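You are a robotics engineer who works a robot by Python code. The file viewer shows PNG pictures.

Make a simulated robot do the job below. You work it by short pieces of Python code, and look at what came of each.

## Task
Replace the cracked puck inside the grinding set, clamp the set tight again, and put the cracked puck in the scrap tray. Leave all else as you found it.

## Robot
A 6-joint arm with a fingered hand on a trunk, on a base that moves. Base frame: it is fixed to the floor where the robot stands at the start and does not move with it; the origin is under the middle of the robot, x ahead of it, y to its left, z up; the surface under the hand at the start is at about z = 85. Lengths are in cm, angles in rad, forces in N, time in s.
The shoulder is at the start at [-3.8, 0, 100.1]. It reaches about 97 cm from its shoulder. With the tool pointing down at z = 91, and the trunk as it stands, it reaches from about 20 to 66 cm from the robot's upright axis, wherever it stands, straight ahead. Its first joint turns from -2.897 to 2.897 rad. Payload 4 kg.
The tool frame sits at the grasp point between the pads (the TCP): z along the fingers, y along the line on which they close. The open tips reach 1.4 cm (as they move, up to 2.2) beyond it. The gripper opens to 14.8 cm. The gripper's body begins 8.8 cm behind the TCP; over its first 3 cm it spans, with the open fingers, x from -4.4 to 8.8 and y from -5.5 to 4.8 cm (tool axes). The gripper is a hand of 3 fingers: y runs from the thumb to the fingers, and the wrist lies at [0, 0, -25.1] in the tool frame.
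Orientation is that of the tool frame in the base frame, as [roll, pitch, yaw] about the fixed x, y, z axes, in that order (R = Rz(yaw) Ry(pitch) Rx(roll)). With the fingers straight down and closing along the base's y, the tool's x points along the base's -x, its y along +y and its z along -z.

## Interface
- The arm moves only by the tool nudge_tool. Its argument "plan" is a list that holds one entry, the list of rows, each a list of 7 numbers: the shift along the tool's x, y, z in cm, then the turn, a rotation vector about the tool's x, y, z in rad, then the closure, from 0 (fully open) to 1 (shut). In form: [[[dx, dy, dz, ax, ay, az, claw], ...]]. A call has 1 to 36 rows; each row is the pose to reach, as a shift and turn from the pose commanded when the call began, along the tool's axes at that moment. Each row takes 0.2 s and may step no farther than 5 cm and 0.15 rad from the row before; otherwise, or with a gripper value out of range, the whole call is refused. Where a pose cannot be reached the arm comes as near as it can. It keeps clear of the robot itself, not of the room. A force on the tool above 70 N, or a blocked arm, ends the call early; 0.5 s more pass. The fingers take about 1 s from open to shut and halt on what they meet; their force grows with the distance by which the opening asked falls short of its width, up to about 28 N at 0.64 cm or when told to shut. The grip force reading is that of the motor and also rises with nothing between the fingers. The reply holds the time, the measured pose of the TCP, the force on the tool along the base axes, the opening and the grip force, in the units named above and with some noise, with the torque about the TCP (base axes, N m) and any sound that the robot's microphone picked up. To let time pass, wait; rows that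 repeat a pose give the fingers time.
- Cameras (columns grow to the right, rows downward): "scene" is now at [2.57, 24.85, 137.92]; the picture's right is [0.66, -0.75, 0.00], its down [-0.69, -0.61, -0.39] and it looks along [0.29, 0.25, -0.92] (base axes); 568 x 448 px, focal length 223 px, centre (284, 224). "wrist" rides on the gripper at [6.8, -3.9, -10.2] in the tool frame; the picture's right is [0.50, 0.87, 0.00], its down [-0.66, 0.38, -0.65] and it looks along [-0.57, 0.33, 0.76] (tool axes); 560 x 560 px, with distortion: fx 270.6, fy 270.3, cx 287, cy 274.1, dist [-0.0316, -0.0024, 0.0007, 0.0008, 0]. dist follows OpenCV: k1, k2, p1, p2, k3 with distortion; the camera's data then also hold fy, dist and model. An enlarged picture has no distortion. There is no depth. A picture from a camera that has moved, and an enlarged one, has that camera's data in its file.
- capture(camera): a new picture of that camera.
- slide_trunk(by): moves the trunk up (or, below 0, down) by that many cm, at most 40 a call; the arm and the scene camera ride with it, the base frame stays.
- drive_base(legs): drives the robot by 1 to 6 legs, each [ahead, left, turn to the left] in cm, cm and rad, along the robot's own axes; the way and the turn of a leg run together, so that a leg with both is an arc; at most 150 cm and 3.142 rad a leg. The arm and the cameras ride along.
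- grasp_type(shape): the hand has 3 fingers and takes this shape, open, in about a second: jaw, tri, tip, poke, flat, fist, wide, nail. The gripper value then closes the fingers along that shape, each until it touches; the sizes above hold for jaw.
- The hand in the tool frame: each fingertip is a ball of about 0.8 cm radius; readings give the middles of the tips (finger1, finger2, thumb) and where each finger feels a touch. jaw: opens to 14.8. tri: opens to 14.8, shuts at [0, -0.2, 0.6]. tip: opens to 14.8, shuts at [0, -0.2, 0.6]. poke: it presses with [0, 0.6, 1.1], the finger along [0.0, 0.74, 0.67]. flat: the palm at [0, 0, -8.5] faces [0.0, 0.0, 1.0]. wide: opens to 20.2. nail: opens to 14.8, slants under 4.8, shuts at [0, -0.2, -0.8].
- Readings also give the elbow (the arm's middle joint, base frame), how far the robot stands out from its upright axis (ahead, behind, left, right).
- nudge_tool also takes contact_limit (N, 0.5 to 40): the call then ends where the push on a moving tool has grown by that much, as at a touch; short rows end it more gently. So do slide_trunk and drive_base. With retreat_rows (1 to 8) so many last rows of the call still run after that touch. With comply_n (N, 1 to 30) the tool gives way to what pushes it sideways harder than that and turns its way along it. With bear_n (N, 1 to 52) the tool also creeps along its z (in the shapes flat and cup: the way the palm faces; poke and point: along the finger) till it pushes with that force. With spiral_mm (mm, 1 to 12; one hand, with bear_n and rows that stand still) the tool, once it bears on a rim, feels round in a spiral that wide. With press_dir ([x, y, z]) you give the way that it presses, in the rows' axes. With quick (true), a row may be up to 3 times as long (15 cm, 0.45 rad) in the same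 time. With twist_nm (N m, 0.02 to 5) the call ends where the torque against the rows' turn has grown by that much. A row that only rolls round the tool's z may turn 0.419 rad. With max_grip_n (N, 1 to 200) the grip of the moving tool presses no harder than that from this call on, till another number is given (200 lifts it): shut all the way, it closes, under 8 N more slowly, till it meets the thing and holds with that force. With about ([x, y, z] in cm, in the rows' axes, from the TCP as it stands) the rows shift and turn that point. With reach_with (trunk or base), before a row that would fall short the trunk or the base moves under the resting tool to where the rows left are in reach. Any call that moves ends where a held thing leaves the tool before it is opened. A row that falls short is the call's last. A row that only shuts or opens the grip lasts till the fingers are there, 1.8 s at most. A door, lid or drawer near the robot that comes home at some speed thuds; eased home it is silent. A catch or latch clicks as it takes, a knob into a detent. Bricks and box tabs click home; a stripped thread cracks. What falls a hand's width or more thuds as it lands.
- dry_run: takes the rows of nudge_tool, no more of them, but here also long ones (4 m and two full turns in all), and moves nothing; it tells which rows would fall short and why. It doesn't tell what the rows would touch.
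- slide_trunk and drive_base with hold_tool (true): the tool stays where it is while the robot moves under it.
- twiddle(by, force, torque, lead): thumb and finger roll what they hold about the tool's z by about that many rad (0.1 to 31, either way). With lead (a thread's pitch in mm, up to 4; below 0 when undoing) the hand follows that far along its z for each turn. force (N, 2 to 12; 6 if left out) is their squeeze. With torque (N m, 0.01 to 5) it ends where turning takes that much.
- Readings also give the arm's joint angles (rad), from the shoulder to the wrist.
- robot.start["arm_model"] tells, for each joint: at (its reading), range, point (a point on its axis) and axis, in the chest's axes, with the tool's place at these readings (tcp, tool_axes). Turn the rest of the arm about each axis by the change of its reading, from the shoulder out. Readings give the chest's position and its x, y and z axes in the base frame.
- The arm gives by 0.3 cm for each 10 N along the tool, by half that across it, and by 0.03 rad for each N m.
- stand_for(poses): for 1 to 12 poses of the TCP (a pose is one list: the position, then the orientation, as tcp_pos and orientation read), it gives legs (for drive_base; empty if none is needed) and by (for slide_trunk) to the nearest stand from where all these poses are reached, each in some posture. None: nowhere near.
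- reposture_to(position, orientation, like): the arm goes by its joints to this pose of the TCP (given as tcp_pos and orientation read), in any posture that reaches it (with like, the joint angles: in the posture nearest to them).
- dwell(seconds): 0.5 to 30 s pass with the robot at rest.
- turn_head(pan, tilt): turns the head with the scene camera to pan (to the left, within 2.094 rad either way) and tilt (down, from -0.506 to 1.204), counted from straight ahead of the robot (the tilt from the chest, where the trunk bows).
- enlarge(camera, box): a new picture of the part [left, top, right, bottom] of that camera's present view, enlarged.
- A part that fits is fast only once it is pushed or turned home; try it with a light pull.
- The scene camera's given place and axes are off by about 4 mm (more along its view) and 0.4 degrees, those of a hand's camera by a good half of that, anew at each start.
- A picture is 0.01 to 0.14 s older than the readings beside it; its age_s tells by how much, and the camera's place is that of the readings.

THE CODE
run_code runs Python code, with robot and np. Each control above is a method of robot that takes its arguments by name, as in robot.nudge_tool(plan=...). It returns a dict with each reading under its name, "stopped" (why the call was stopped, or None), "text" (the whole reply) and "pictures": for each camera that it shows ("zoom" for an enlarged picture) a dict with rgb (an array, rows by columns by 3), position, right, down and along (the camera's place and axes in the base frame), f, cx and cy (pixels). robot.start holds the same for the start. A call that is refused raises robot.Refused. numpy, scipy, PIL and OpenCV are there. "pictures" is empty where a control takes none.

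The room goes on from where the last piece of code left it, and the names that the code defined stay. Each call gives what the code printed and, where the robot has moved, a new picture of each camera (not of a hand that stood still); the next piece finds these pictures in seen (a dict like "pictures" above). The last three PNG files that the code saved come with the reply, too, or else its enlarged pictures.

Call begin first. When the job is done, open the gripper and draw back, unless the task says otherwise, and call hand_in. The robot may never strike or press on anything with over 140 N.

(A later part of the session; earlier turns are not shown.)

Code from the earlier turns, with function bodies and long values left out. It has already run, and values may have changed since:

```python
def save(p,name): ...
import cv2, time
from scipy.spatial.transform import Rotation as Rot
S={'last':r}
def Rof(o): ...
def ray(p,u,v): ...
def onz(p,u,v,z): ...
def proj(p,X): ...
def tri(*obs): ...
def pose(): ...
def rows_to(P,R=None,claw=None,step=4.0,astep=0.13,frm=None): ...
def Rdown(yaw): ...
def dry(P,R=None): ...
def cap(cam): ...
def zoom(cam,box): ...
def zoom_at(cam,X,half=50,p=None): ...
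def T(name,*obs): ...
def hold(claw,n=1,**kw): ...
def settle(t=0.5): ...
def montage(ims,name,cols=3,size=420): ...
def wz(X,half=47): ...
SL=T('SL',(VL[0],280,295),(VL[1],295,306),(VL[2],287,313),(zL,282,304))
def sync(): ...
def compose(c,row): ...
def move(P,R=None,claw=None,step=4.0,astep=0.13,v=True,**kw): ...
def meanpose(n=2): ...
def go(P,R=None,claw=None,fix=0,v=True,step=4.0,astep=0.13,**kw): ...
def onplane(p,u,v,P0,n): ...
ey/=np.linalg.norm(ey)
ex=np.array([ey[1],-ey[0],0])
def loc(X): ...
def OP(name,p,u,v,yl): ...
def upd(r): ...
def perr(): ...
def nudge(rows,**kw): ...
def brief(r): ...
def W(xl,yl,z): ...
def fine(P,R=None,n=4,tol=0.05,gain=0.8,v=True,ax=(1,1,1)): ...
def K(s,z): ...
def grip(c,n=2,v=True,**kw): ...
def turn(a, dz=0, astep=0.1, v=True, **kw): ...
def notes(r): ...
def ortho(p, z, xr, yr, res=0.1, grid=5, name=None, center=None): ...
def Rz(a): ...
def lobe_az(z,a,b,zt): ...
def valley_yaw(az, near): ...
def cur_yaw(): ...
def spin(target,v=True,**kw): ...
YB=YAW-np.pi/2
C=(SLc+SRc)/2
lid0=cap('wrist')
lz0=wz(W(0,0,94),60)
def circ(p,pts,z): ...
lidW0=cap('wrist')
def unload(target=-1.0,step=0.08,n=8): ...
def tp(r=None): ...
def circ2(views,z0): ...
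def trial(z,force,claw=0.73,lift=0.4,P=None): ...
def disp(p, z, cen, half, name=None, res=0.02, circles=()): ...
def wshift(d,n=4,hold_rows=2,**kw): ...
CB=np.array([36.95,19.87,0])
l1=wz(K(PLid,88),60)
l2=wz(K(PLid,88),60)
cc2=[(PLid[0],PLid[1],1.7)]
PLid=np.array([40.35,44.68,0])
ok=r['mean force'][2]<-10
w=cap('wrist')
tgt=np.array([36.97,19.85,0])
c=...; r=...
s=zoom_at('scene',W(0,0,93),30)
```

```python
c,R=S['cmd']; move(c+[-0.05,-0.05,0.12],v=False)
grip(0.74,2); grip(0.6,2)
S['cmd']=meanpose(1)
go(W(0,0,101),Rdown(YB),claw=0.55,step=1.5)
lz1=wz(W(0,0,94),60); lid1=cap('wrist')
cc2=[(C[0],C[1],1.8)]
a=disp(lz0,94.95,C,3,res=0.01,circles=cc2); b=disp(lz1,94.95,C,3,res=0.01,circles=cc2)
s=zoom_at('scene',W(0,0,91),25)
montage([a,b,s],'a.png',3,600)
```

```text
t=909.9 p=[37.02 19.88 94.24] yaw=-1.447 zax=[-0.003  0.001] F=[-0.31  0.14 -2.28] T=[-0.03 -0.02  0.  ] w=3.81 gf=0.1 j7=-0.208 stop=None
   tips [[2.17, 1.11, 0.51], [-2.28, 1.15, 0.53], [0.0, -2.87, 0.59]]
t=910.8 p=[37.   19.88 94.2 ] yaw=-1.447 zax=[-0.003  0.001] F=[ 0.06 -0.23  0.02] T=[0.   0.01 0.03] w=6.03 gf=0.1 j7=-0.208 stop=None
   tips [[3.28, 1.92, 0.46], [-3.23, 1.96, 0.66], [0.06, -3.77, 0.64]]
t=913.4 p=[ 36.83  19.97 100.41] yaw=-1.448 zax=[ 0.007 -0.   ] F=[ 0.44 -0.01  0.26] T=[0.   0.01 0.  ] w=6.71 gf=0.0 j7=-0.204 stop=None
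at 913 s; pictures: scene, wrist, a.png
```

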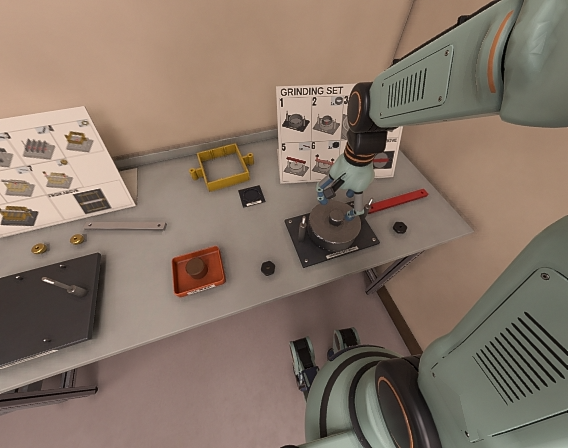

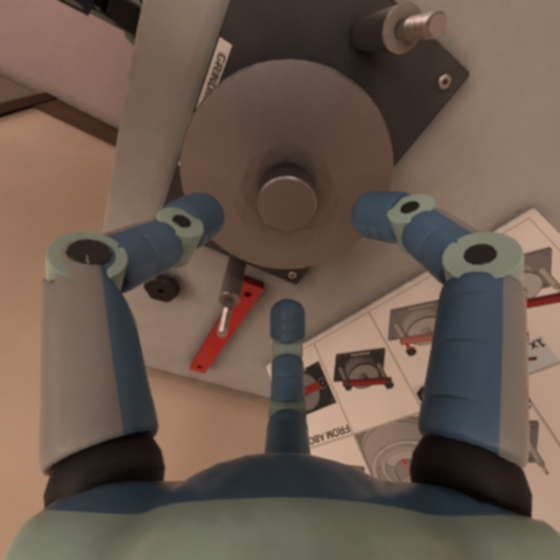

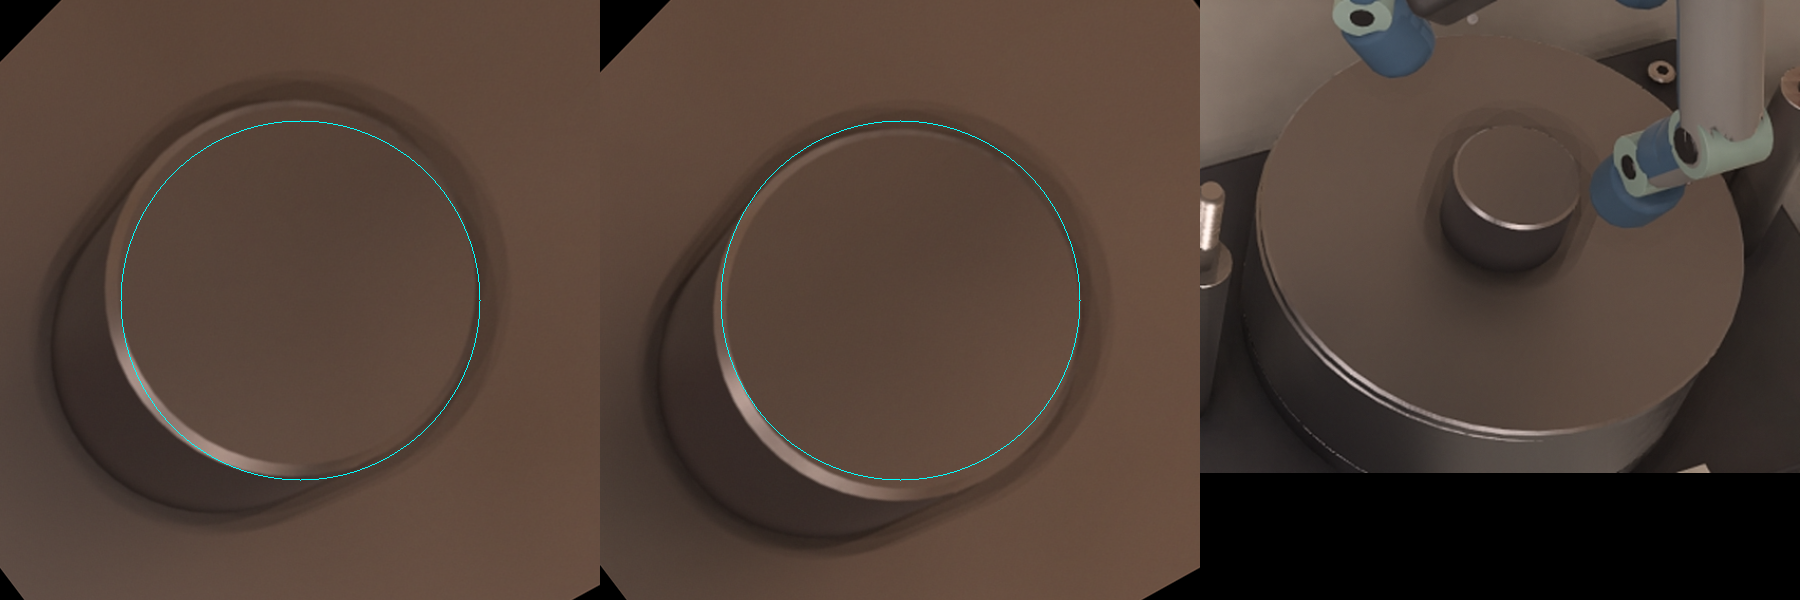

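```python
def probe(P,z0,z1,R=None):
    go(K(P,z0),R,v=False,step=2)
    r=move(K(P,z1),step=0.08,contact_limit=1.5,v=False); r=settle(); 
    print('probe',loc(np.array(r['tcp_pos'])),r['mean force'],r.get('touch'))
    c,R=S['cmd']; move(K(c,z0),v=False); return r['tcp_pos'][2]
go(W(0,0,101),claw=0.93); grip(0.93,2,v=False)
S['cmd']=meanpose(1)
probe(W(0,0,0),97,95.3,Rdown(YB))
go(W(5.3,0,98),v=False); probe(W(5.3,0,0),94.6,93.0)
go(W(5.3,0,98),v=False); go(W(-5.3,0,98),v=False); probe(W(-5.3,0,0),94.6,93.0)
go(W(-5.3,0,102))
```

```text
t=915.6 p=[ 36.83  19.97 100.4 ] yaw=-1.448 zax=[ 0.007 -0.   ] F=[ 0.07  0.   -0.1 ] T=[0.02 0.02 0.  ] w=1.1 gf=0.1 j7=-0.204 stop=None
   NOTE: stopped in row 14: the force on the tool changed by as much as was asked; the commanded pose now lies on the row's line, as far along as the tool got
probe [-0.053 -0.104 96.12 ] [-0.3, 0.15, 0.58] [None, [-1.06, 0.52, 1.43], None]
   NOTE: stopped in row 15: the force on the tool changed by as much as was asked; the commanded pose now lies on the row's line, as far along as the tool got
probe [ 5.245 -0.032 93.49 ] [-0.25, 0.0, 0.03] [None, [-1.07, 0.54, 1.48], None]
   NOTE: stopped in row 16: the force on the tool changed by as much as was asked; the commanded pose now lies on the row's line, as far along as the tool got
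probe [-5.306  0.03  93.52 ] [0.15, -0.13, 0.74] [None, [-0.97, 0.58, 1.47], None]
t=940.2 p=[ 31.62  19.28 102.18] yaw=-1.444 zax=[-0.003  0.001] F=[-0.26  0.28 -0.07] T=[-0.01  0.    0.  ] w=1.1 gf=0.0 j7=-0.239 stop=None
at 940 s; pictures: scene, wrist
```

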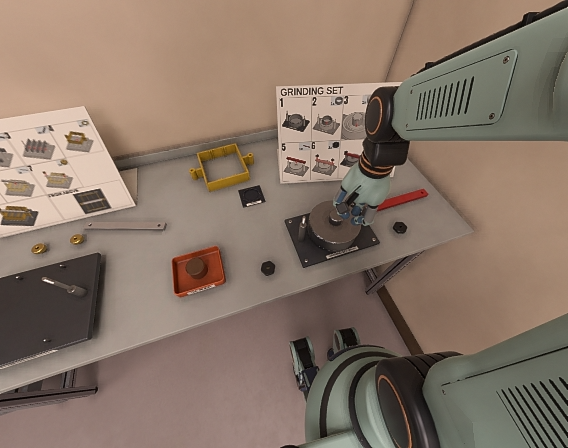

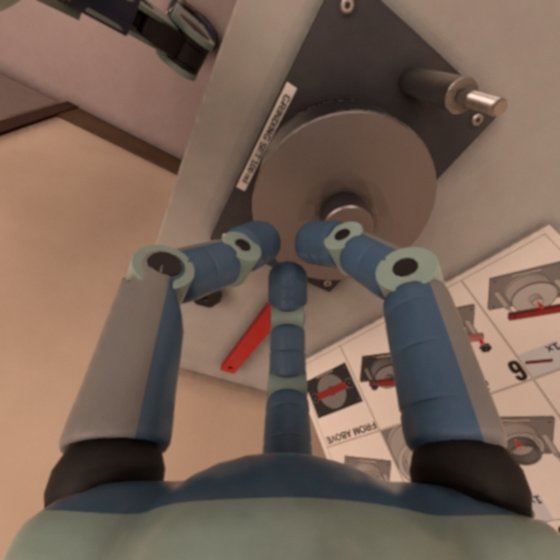

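```python
def orth(p,z,cen,half,res=0.02):
    n=int(2*half/res); xs=cen[0]+half-res*np.arange(n); ys=cen[1]+half-res*np.arange(n)
    Y,X=np.meshgrid(ys,xs); P=np.stack([X,Y,np.full_like(X,z)],-1)
    D=P-p['position']; c=np.stack([D@p['right'],D@p['down'],D@p['along']],-1)
    x=c[...,0]/c[...,2]; y=c[...,1]/c[...,2]
    if p.get('dist') is not None:
        k1,k2,p1,p2,k3=p['dist']; r2=x*x+y*y; f=1+k1*r2+k2*r2*r2
        x,y=x*f+2*p1*x*y+p2*(r2+2*x*x),y*f+p1*(r2+2*y*y)+2*p2*x*y
    return cv2.remap(p['rgb'].astype(np.uint8),(p['cx']+p['f']*x).astype(np.float32),(p['cy']+p.get('fy',p['f'])*y).astype(np.float32),cv2.INTER_CUBIC)
def shift(X,z,half):
    a=cv2.cvtColor(orth(lid0,z,X,half),cv2.COLOR_RGB2GRAY).astype(np.float32); b=cv2.cvtColor(orth(lid1,z,X,half+0.6),cv2.COLOR_RGB2GRAY).astype(np.float32)
    m=cv2.matchTemplate(b,a,cv2.TM_CCOEFF_NORMED); i,j=np.unravel_index(m.argmax(),m.shape); return (30-i)*0.02,(30-j)*0.02,float(m.max())
print('screw far left',shift([42.5,31.9],86.7,1.2)); print('screw far right',shift([45.4,9.8],86.7,1.0))
print('stud L',shift(SL,98.6,0.8)); print('boss',shift(C,94.9,2.2))
```

```text
screw far left (np.float64(-0.2), np.float64(-0.1), 0.988099217414856)
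screw far right (np.float64(-0.18), np.float64(0.08), 0.9559405446052551)
stud L (np.float64(-0.18), np.float64(-0.1), 0.9934566617012024)
boss (np.float64(-0.24), np.float64(-0.08), 0.9648525714874268)
at 940 s; pictures: none, as the robot has not moved
```

```python
go(W(-5,0,104),claw=0.5)
upd(robot.grasp_type(shape='jaw')); S['claw']=0.0
BC=np.array([44.15,-6.07,0])
go(K(BC+ex*0.75,104),Rdown(YB),claw=0.5); S['cmd']=meanpose(1)
go(K(BC+ex*0.75,95),Rdown(YB))
bh=[wz(K(BC+ey*10,86.6),47),wz(K(BC-ey*10,86.6),47)]
ims=[disp(bh[0],86.7,BC+ey*10,2.5,res=0.01,circles=[(*(BC+ey*10)[:2],0.5)]),disp(bh[1],86.7,BC-ey*10,2.5,res=0.01,circles=[(*(BC-ey*10)[:2],0.5)])]
montage(ims,'a.png',2,500)
```

```text
t=941.4 p=[ 32.04  19.45 104.  ] yaw=-1.444 zax=[-0.003  0.001] F=[-0.16  0.02  0.43] T=[ 0.   -0.01 -0.05] w=7.36 gf=0.1 j7=-0.234 stop=None
t=945.6 p=[ 45.11  -6.   103.77] yaw=-1.455 zax=[ 0.001 -0.003] F=[-0.13 -0.14  0.18] T=[ 0.01 -0.01  0.02] w=7.34 gf=0.1 j7=-0.714 stop=None
t=947.7 p=[44.77 -5.82 95.24] yaw=-1.443 zax=[-0.001 -0.003] F=[ 0.11  0.04 -0.05] T=[ 0.    0.   -0.04] w=7.34 gf=0.1 j7=-0.731 stop=None
at 948 s; pictures: scene, wrist, a.png
```

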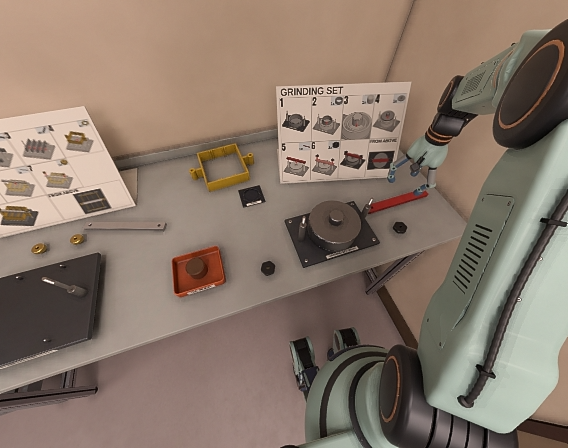

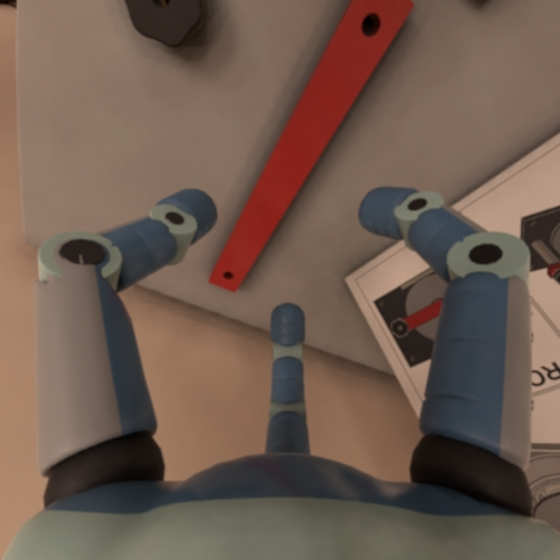

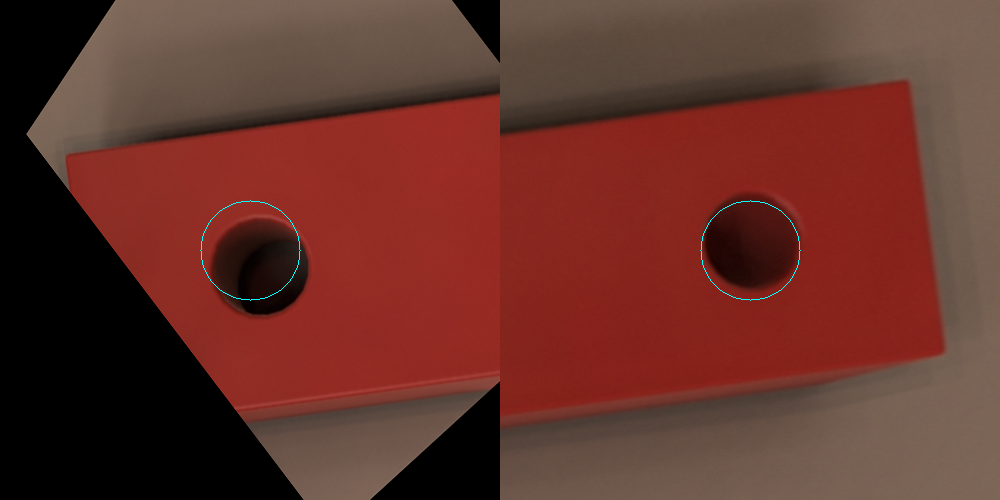

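```python
BC=np.array([44.02,-6.13,0]); bh_=0.1355
bx=np.array([np.cos(bh_),np.sin(bh_),0])
ALPHA=0.1
RB=Rdown(bh_-np.pi/2)@Rot.from_euler('x',ALPHA).as_matrix()
G=BC+bx*0.77
go(K(G,90),RB,claw=0.6); grip(0.66,2,v=False)
go(K(G,87.5),step=0.8,contact_limit=4); fine(K(G,87.3),RB,n=4)
r=move(K(S['cmd'][0],86.2),step=0.08,contact_limit=1.5); r=settle(); brief(r); tp()
c,R=S['cmd']; move(c+[0,0,0.08],v=False)
r=grip(0.84,6,max_grip_n=4); print(r.get('touch'))
z=wz(K(BC,86),110); s=zoom_at('scene',K(BC,86),25); montage([z,s],'a.png',2,560)
```

```text
t=949.0 p=[44.48 -5.95 90.24] yaw=-1.437 zax=[-0.101 -0.012] F=[-0.3   0.    0.06] T=[ 0.01 -0.01 -0.01] w=5.76 gf=0.1 j7=-0.672 stop=None
t=951.8 p=[44.63 -5.88 87.71] yaw=-1.437 zax=[-0.101 -0.012] F=[0.36 0.09 0.08] T=[ 0.01  0.02 -0.03] w=4.96 gf=0.1 j7=-0.668 stop=None
t=953.6 p=[44.86 -6.03 87.3 ] yaw=-1.437 zax=[-0.101 -0.012] F=[0.1 0.2 0.8] T=[ 0.04  0.   -0.03] w=4.94 gf=0.0 j7=-0.668 stop=None
   NOTE: stopped in row 9: the force on the tool changed by as much as was asked; the commanded pose now lies on the row's line, as far along as the tool got
t=955.8 p=[44.76 -6.05 86.76] yaw=-1.437 zax=[-0.101 -0.012] F=[ 0.7 -0.5  0.7] T=[0.02 0.   0.02] w=4.94 gf=0.0 j7=-0.668 stop=stopped in row 9: the force on the tool changed by as much as was asked; the commanded pose now lies on the row's line, as far along as the tool got
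t=956.3 p=[44.66 -5.96 86.87] yaw=-1.437 zax=[-0.1   -0.012] F=[0.46 0.15 0.37] T=[ 0.   -0.01 -0.01] w=4.94 gf=0.0 j7=-0.67 stop=None
   tips r,z: (3.28,0.59) (3.33,0.63) (3.28,0.61)  touch r,z: (3.06,1.00) (3.08,0.72) -
t=958.6 p=[44.74 -6.08 86.79] yaw=-1.437 zax=[-0.101 -0.012] F=[0.3  0.06 0.17] T=[-0.02 -0.02 -0.01] w=3.44 gf=3.9 j7=-0.67 stop=None
   tips [[1.75, 1.25, 0.58], [-1.95, 1.35, 0.5], [-0.01, -2.74, 0.67]]
[[1.78, 0.75, 0.54], [-1.87, 0.67, 0.62], [0.06, -2.06, 0.69]]
at 959 s; pictures: scene, wrist, a.png
```

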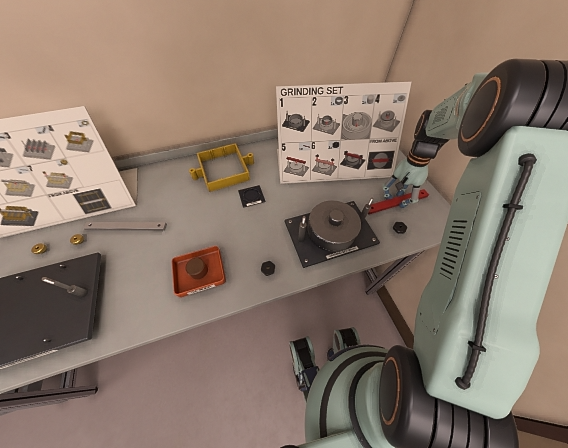

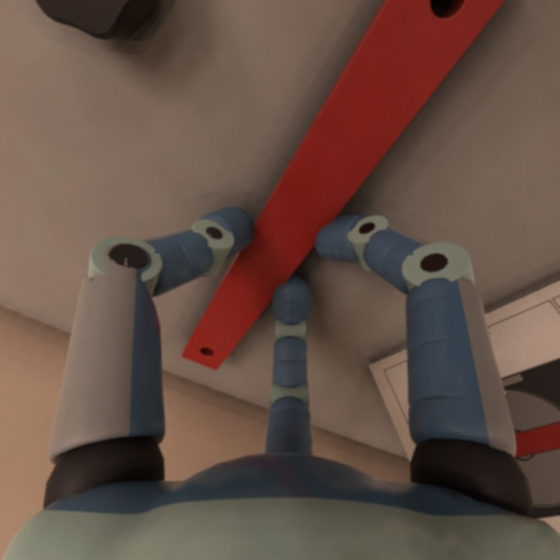

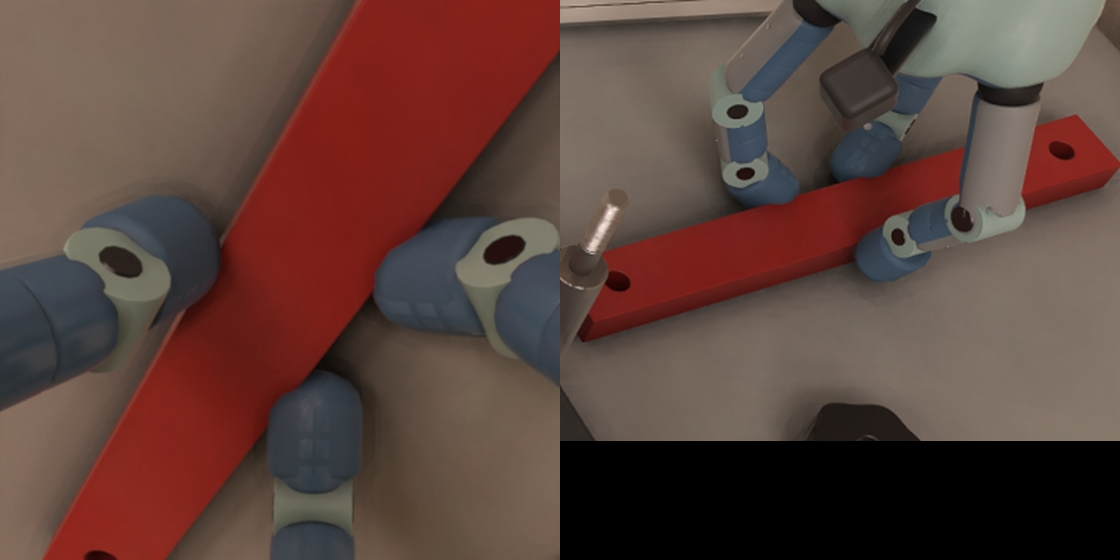

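```python
def tipz():
    r=S['last']; p,R=pose()
    print('   ball z',[round((p+R@np.array(t))[2],2) for t in r['fingertips']],'tips',r['fingertips'],'touch z',[None if t is None else round((p+R@np.array(t))[2],2) for t in r.get('touch',[])])
def sink(F,n=8,step=0.08):
    for i in range(n):
        r=settle()
        if r['mean force'][2]>F: break
        c,R=S['cmd']; move(c-[0,0,step],v=False)
    brief(S['last']); tipz()
tipz(); sink(4)
grip(0.9,5,max_grip_n=8,v=False); settle(); tipz(); sink(8)
grip(1.0,5,max_grip_n=16,v=False); r=settle(); brief(r); tipz()
```

```text
ball z [np.float64(86.09), np.float64(86.15), np.float64(86.4)] tips [[1.75, 1.25, 0.58], [-1.95, 1.35, 0.5], [-0.01, -2.74, 0.67]] touch z [np.float64(86.18), np.float64(86.1), np.float64(86.31)]
t=962.8 p=[44.67 -6.15 86.77] yaw=-1.437 zax=[-0.099 -0.012] F=[-0.18 -0.26  4.13] T=[0.   0.04 0.01] w=3.41 gf=4.1 j7=-0.67 stop=None
   ball z [np.float64(86.16), np.float64(86.16), np.float64(86.38)] tips [[1.65, 1.25, 0.49], [-1.81, 1.29, 0.48], [-0.01, -2.74, 0.67]] touch z [np.float64(86.21), np.float64(86.07), np.float64(86.37)]
   ball z [np.float64(86.13), np.float64(86.09), np.float64(86.37)] tips [[1.5, 1.26, 0.4], [-1.49, 1.26, 0.44], [-0.04, -2.59, 0.56]] touch z [np.float64(86.19), np.float64(86.09), np.float64(86.34)]
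t=971.2 p=[44.73 -6.05 86.29] yaw=-1.439 zax=[-0.097 -0.015] F=[-0.19  0.05  8.45] T=[-0.06  0.06 -0.01] w=3.41 gf=7.6 j7=-0.667 stop=None
   ball z [np.float64(85.9), np.float64(85.91), np.float64(85.96)] tips [[1.37, 1.14, 0.28], [-1.26, 1.18, 0.27], [-0.04, -2.72, 0.6]] touch z [np.float64(85.82), np.float64(85.61), np.float64(85.87)]
t=972.8 p=[44.79 -6.1  86.25] yaw=-1.437 zax=[-0.105 -0.013] F=[-0.15  0.14  7.39] T=[-0.01  0.18  0.01] w=3.17 gf=16.6 j7=-0.665 stop=None
   ball z [np.float64(86.06), np.float64(86.0), np.float64(85.88)] tips [[0.81, 1.2, 0.06], [-0.89, 1.2, 0.12], [-0.01, -2.55, 0.64]] touch z [np.float64(85.7), np.float64(85.69), np.float64(85.78)]
at 973 s; pictures: scene, wrist
```

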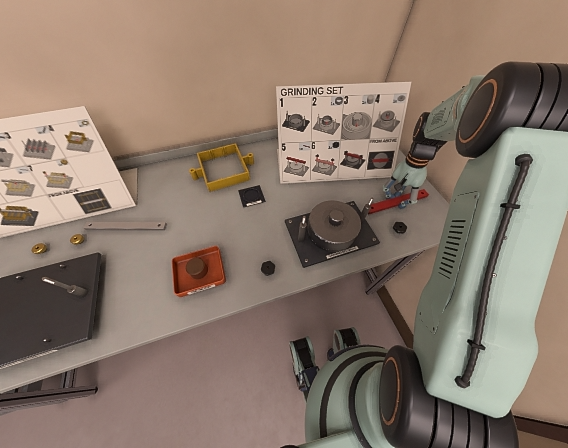

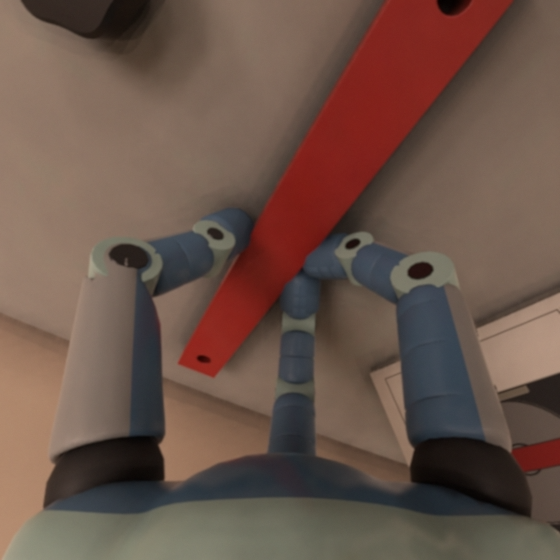

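```python
barG2=pose()
c,R=S['cmd']
r=go(c+[0,0,1.6],step=0.2); tipz()
a=zoom('wrist',[160,310,250,400]); a2=zoom('wrist',[400,0,500,100])
for d in [[1,0,0],[-1,0,0],[0,-1,0],[0,0,0]]:
    r=move(c+[0,0,1.6]+np.array(d),step=1.0,v=False)
r=settle(2); brief(r); tipz()
b=zoom('wrist',[160,310,250,400]); b2=zoom('wrist',[400,0,500,100]); montage([a,a2,b,b2],'a.png',2,400)
s=zoom_at('scene',K(BC,86),30); save(s,'b.png')
```

```text
t=975.3 p=[44.84 -6.07 87.72] yaw=-1.438 zax=[-0.099 -0.011] F=[-0.27 -0.1  -2.67] T=[0. 0. 0.] w=3.11 gf=15.5 j7=-0.67 stop=None
   ball z [np.float64(87.46), np.float64(87.48), np.float64(87.34)] tips [[0.72, 1.23, 0.14], [-0.89, 1.2, 0.12], [-0.01, -2.55, 0.64]] touch z [np.float64(87.01), np.float64(87.02), np.float64(87.47)]
t=980.2 p=[44.95 -6.23 87.58] yaw=-1.438 zax=[-0.099 -0.011] F=[-0.12  0.1  -2.46] T=[-0.03  0.   -0.02] w=3.12 gf=16.3 j7=-0.672 stop=None
   ball z [np.float64(87.32), np.float64(87.34), np.float64(87.2)] tips [[0.72, 1.23, 0.14], [-0.89, 1.2, 0.12], [-0.01, -2.55, 0.64]] touch z [np.float64(86.95), np.float64(86.98), np.float64(87.15)]
at 980 s; pictures: scene, wrist, a.png, b.png
```

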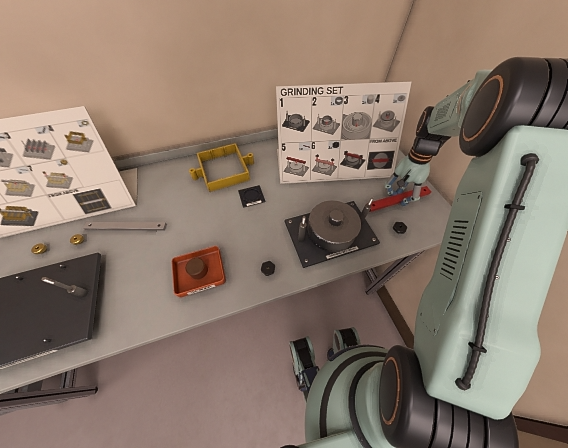

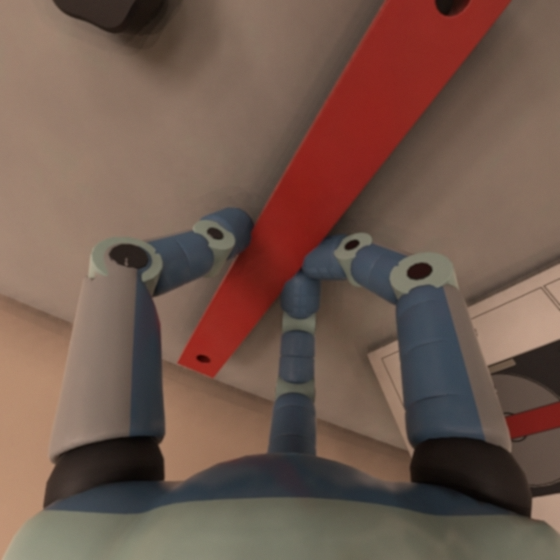

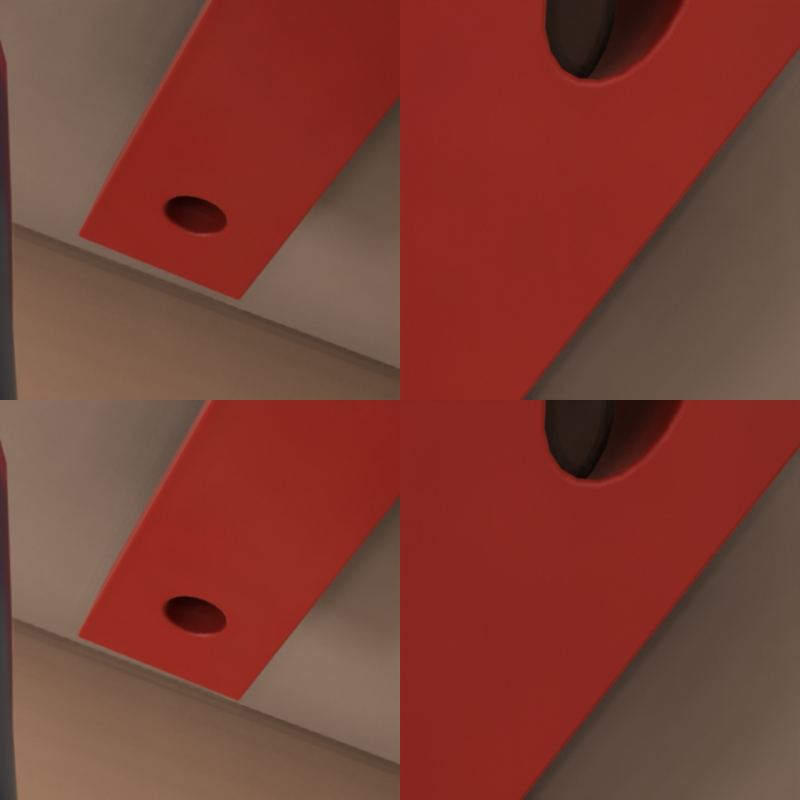

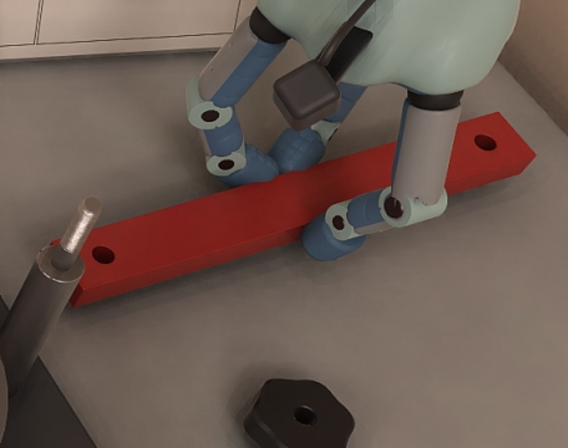

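```python
SLn=np.array([35.70,29.83,98.45]); SRn=np.array([38.16,9.95,98.45]); Cn=(SLn+SRn)/2
eyn=(SLn-SRn)/np.linalg.norm(SLn-SRn); hn=np.arctan2(-eyn[0],eyn[1]); print(hn)
RB2=Rdown(hn-np.pi/2)@Rot.from_euler('x',ALPHA).as_matrix()
c,R=S['cmd']
r=go(K(c+[0,-0.5,0],102.5),step=1.2)
r=go(K(Cn+ex*4.5,102.5),RB2,step=1.5); 
r=go(K(Cn+ex*4.5,100.5),step=0.5); tipz()
hs0=zoom_at('scene',SLn+ex*2,38); hs1=zoom_at('scene',SRn+ex*2,38)
hw=cap('wrist'); hw1=zoom('wrist',[160,310,254,404]); hw0=zoom('wrist',[400,0,494,94]); hP=pose()
save(hs0,'a.png'); montage([hw0,hw1],'b.png',2,560)
```

```text
0.12311660508695045
t=983.7 p=[ 44.92  -6.55 102.39] yaw=-1.438 zax=[-0.099 -0.011] F=[-0.43 -0.24 -2.83] T=[-0.02 -0.06  0.01] w=3.11 gf=16.0 j7=-0.688 stop=None
t=988.6 p=[ 41.19  20.32 102.59] yaw=-1.445 zax=[-0.099 -0.011] F=[ 0.21  0.03 -2.46] T=[-0.01 -0.07  0.  ] w=3.1 gf=15.8 j7=-0.162 stop=None
t=990.4 p=[ 41.26  20.43 100.56] yaw=-1.445 zax=[-0.099 -0.011] F=[ 0.    0.47 -2.42] T=[-0.05 -0.05 -0.03] w=3.1 gf=16.2 j7=-0.159 stop=None
   ball z [np.float64(100.3), np.float64(100.38), np.float64(100.18)] tips [[0.72, 1.23, 0.14], [-0.73, 1.22, 0.06], [-0.01, -2.55, 0.64]] touch z [np.float64(99.95), np.float64(99.95), np.float64(100.13)]
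at 990 s; pictures: scene, wrist, a.png, b.png
```

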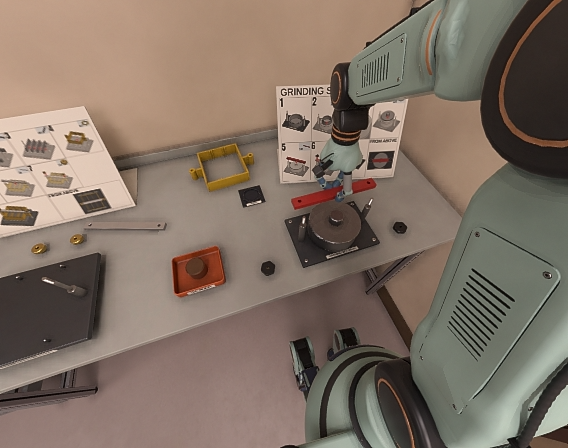

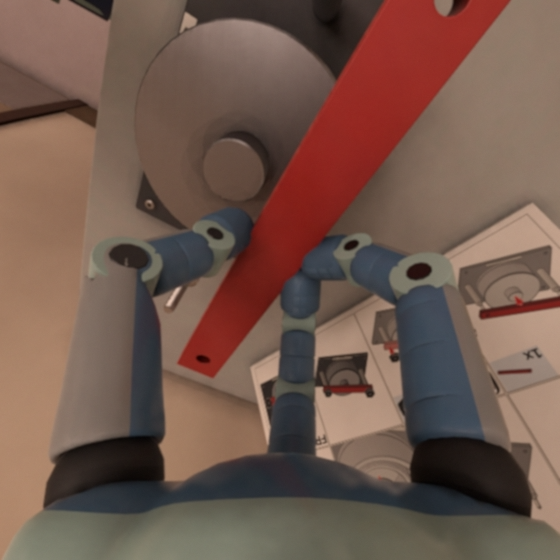

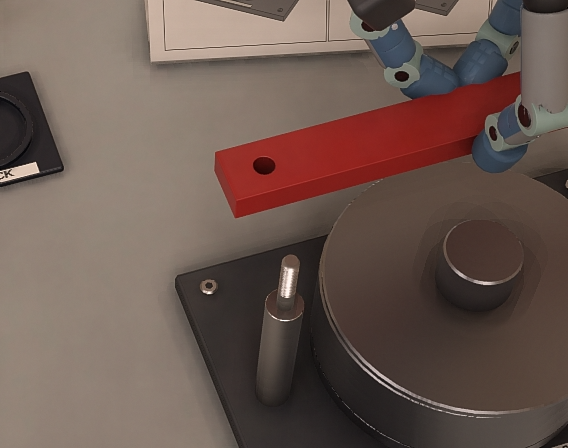

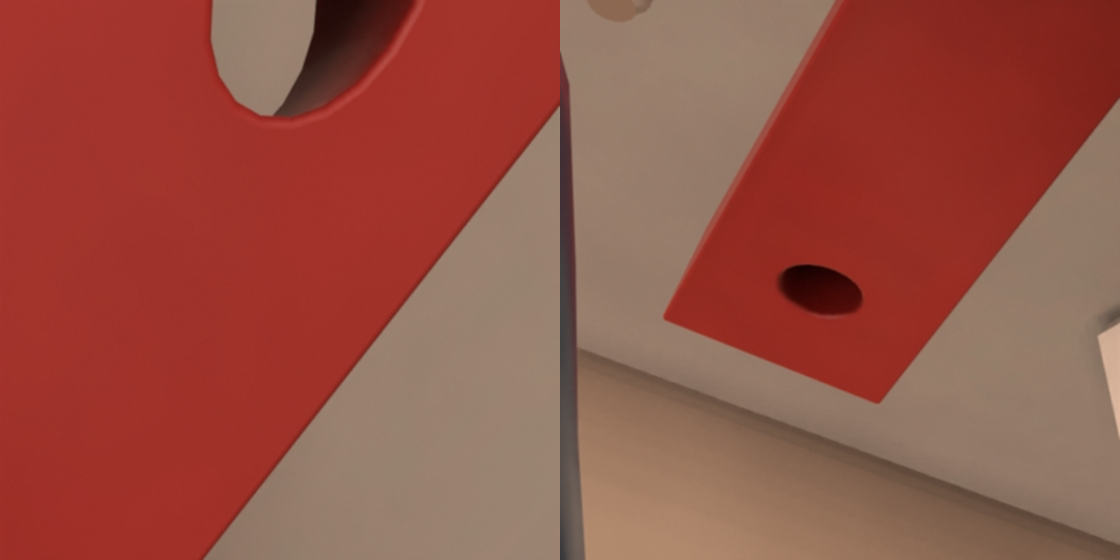

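```python
def crop(p,X,half=60,k=4):
    u,v=proj(p,X); u0=int(u-half); v0=int(v-half)
    a=p['rgb'][max(v0,0):v0+2*half,max(u0,0):u0+2*half].astype(np.uint8)
    return cv2.resize(a,None,fx=k,fy=k,interpolation=cv2.INTER_CUBIC),(u0,v0)
zt=hP[0][2]+0.2
HL0=K(SLn+ex*3.7,zt); HR0=K(SRn+ex*3.7,zt)
ims=[disp(hs0,98.45,SLn,2,res=0.01,circles=[(SLn[0],SLn[1],0.3)]),disp(hs0,zt,HL0,2,res=0.01,circles=[(HL0[0],HL0[1],0.5)]),disp(hw0,zt+0.2,HL0,2,res=0.01,circles=[(HL0[0],HL0[1],0.5)]),
     disp(hs1,98.45,SRn,2,res=0.01,circles=[(SRn[0],SRn[1],0.3)]),disp(hs1,zt,HR0,2,res=0.01,circles=[(HR0[0],HR0[1],0.5)]),disp(hw1,zt+0.2,HR0,2,res=0.01,circles=[(HR0[0],HR0[1],0.5)])]
montage(ims,'a.png',3,400); print(hP[0],HL0,HR0)
```

```text
[ 41.26  20.43 100.56] [ 39.372  30.283 100.76 ] [ 41.832  10.403 100.76 ]
at 990 s; pictures: a.png
```

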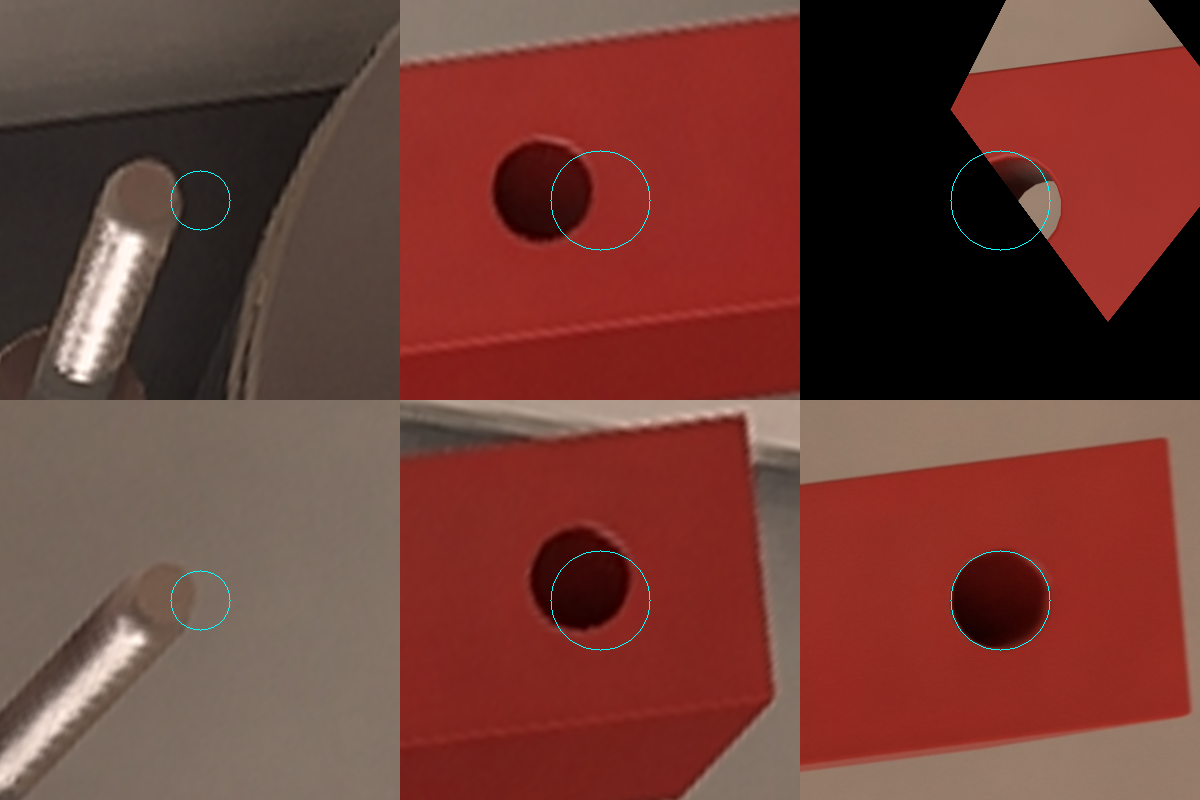

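```python
BT=np.array([37.64,20.02,0]); RB3=Rz(-0.003)@hP[1]
go(K(BT,100.5),RB3,step=0.8); fine(K(BT,100.0),RB3,n=5,tol=0.04)
for i in range(8):
    c,R=S['cmd']; p=pose()[0]; F=np.array(S['last'].get('mean force',S['last']['ft_force']))
    corr=np.clip((BT-p)*[1,1,0]*0.3,-0.03,0.03)
    move(c+corr-np.array([0,0,0.13]),v=False); r=settle(); brief(r)
    if r['mean force'][2]>-0.5: break
a=zoom_at('scene',SLn,38); b=zoom_at('scene',SRn,38)
montage([crop(a,SLn)[0],crop(b,SRn)[0],zoom('wrist',[400,0,494,94]),zoom('wrist',[160,310,254,404])],'a.png',2,480)
```

```text
t=992.3 p=[ 37.62  19.96 100.49] yaw=-1.448 zax=[-0.098 -0.014] F=[-0.47 -0.09 -2.06] T=[0.05 0.   0.  ] w=3.1 gf=15.7 j7=-0.175 stop=None
t=994.7 p=[37.64 20.1  99.96] yaw=-1.446 zax=[-0.099 -0.011] F=[ 0.6  0.6 -2.8] T=[0.03 0.   0.02] w=3.1 gf=16.4 j7=-0.171 stop=None
t=995.7 p=[37.54 20.04 99.73] yaw=-1.446 zax=[-0.099 -0.011] F=[-0.04 -0.04 -2.23] T=[-0.03 -0.06  0.01] w=3.1 gf=15.9 j7=-0.171 stop=None
t=996.8 p=[37.6  19.91 99.68] yaw=-1.449 zax=[-0.098 -0.013] F=[ 0.17  0.15 -2.22] T=[ 0.02  0.01 -0.02] w=3.1 gf=16.1 j7=-0.175 stop=None
t=997.7 p=[37.55 20.04 99.67] yaw=-1.445 zax=[-0.099 -0.011] F=[ 0.07 -0.5  -2.17] T=[-0.01 -0.03  0.  ] w=3.1 gf=15.9 j7=-0.171 stop=None
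t=998.9 p=[37.47 20.16 99.52] yaw=-1.445 zax=[-0.099 -0.011] F=[ 0.1   0.13 -0.1 ] T=[ 0.02 -0.02  0.  ] w=3.13 gf=15.9 j7=-0.169 stop=None
at 999 s; pictures: scene, wrist, a.png
```

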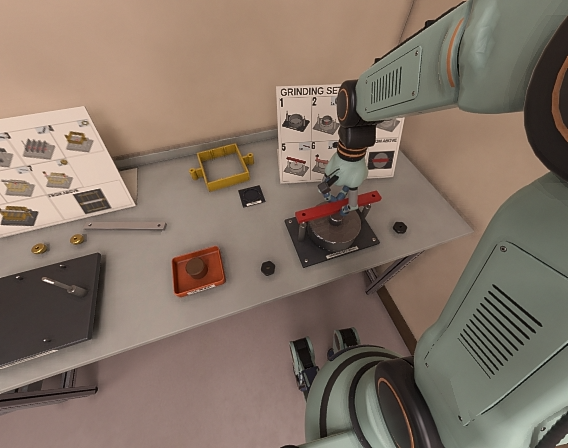

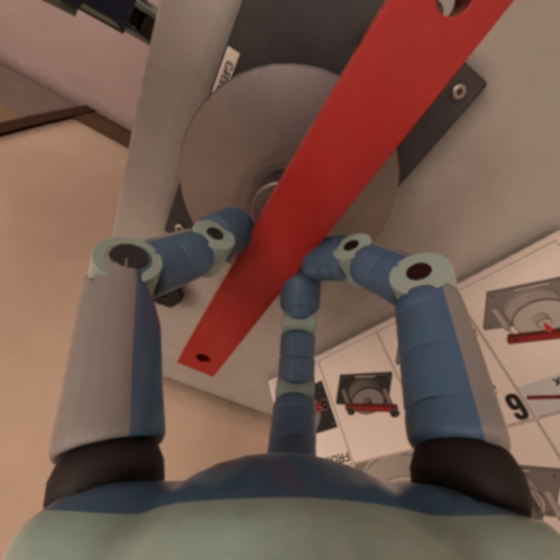

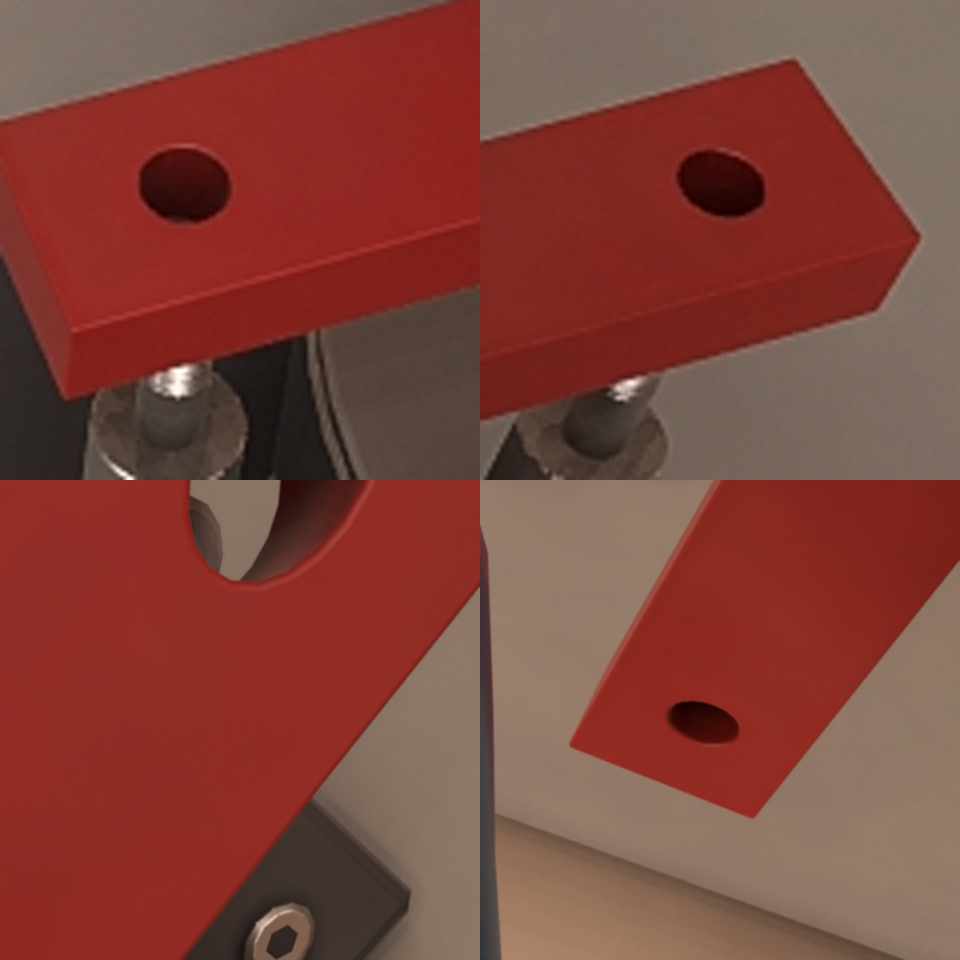

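```python
def holeview(name='a.png'):
    h=zoom('wrist',[400,0,494,94]); zt=pose()[0][2]+0.2
    a=zoom_at('scene',SLn,38); b=zoom_at('scene',SRn,38)
    offL=np.array([0.10,0.54,0]); offR=np.array([0.08,0.36,0])
    ims=[disp(h,98.65,SLn,1.2,res=0.005,circles=[(SLn[0],SLn[1],0.28),(SLn[0],SLn[1],0.5)]),
         disp(a,zt,SLn+offL,1.2,res=0.005,circles=[(*(SLn+offL)[:2],0.5)]),disp(b,zt,SRn+offR,1.2,res=0.005,circles=[(*(SRn+offR)[:2],0.5)])]
    montage(ims,name,3,480)
holeview()
```

```text
at 999 s; pictures: a.png
```

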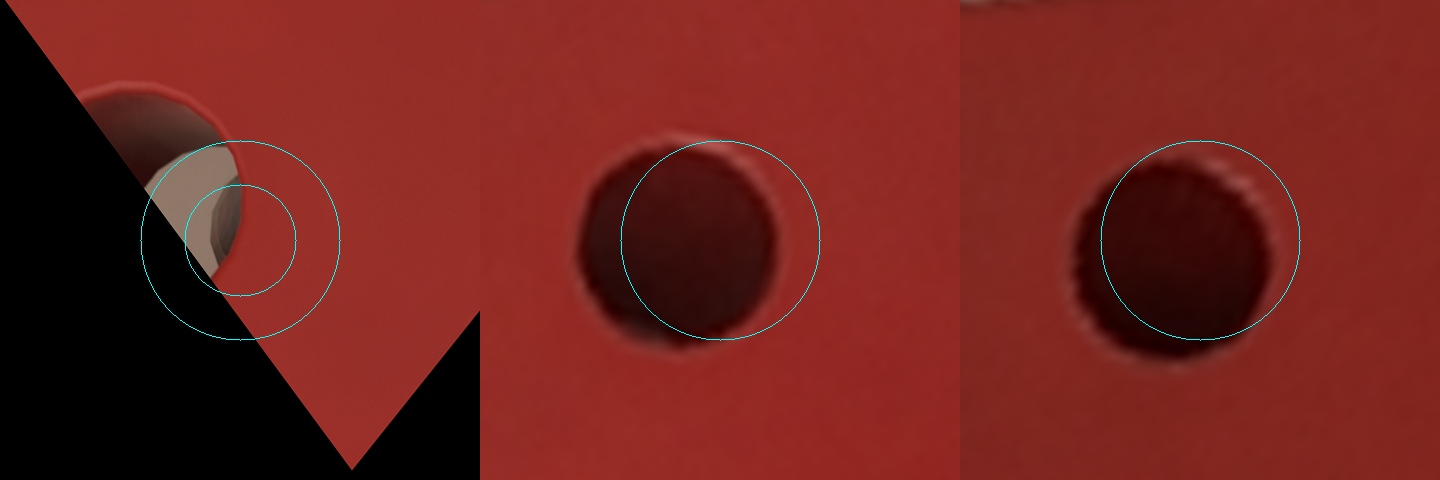

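```python
BT=np.array([37.56,19.94,0])
c,R=S['cmd']; move(c+[0.06,-0.15,0.22],v=False); fine(K(BT,99.72),RB3,n=4,tol=0.04,ax=(1,1,0.5))
for i in range(9):
    c,R=S['cmd']; p=pose()[0]
    corr=np.clip((BT-p)*[1,1,0]*0.4,-0.04,0.04)
    move(c+corr-np.array([0,0,0.13]),v=False); r=settle(); brief(r)
    if r['mean force'][2]>0.5: break
holeview()
```

```text
t=999.9 p=[37.56 19.93 99.71] yaw=-1.446 zax=[-0.1   -0.013] F=[-0.3 -0.5 -2.9] T=[-0.04 -0.02  0.  ] w=3.12 gf=15.8 j7=-0.173 stop=None
t=1000.9 p=[37.67 19.95 99.38] yaw=-1.447 zax=[-0.098 -0.013] F=[-0.06 -0.01 -2.47] T=[ 0.03 -0.06  0.01] w=3.12 gf=15.8 j7=-0.173 stop=None
t=1002.0 p=[37.6  19.78 99.34] yaw=-1.447 zax=[-0.098 -0.013] F=[ 0.31 -0.02 -2.39] T=[-0.03 -0.05 -0.02] w=3.12 gf=16.2 j7=-0.173 stop=None
t=1003.0 p=[37.44 20.05 99.22] yaw=-1.447 zax=[-0.097 -0.014] F=[ 0.1  -1.88 -1.44] T=[-0.01 -0.02  0.  ] w=3.12 gf=16.0 j7=-0.171 stop=None
t=1004.0 p=[37.54 19.94 99.01] yaw=-1.447 zax=[-0.097 -0.014] F=[ 0.44  0.36 -2.37] T=[-0.03 -0.03 -0.01] w=3.12 gf=16.1 j7=-0.173 stop=None
t=1005.1 p=[37.52 20.02 98.89] yaw=-1.447 zax=[-0.097 -0.014] F=[ 0.62 -0.53 -1.58] T=[-0.03 -0.02  0.  ] w=3.11 gf=15.7 j7=-0.171 stop=None
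t=1006.2 p=[37.6  19.99 98.65] yaw=-1.447 zax=[-0.097 -0.014] F=[ 0.75 -0.37 -1.33] T=[-0.03 -0.02 -0.07] w=3.1 gf=15.8 j7=-0.171 stop=None
t=1007.1 p=[37.62 19.85 98.61] yaw=-1.447 zax=[-0.097 -0.014] F=[ 0.48  0.21 -1.78] T=[-0.06 -0.04 -0.01] w=3.1 gf=16.2 j7=-0.173 stop=None
t=1008.3 p=[37.55 19.84 98.54] yaw=-1.447 zax=[-0.097 -0.014] F=[ 0.55  0.55 -1.8 ] T=[-0.06 -0.05 -0.03] w=3.1 gf=16.2 j7=-0.171 stop=None
t=1009.1 p=[37.38 19.99 98.26] yaw=-1.447 zax=[-0.097 -0.014] F=[ 0.65 -0.53 -0.94] T=[-0.03  0.   -0.03] w=3.1 gf=15.9 j7=-0.169 stop=None
at 1009 s; pictures: scene, wrist, a.png
```

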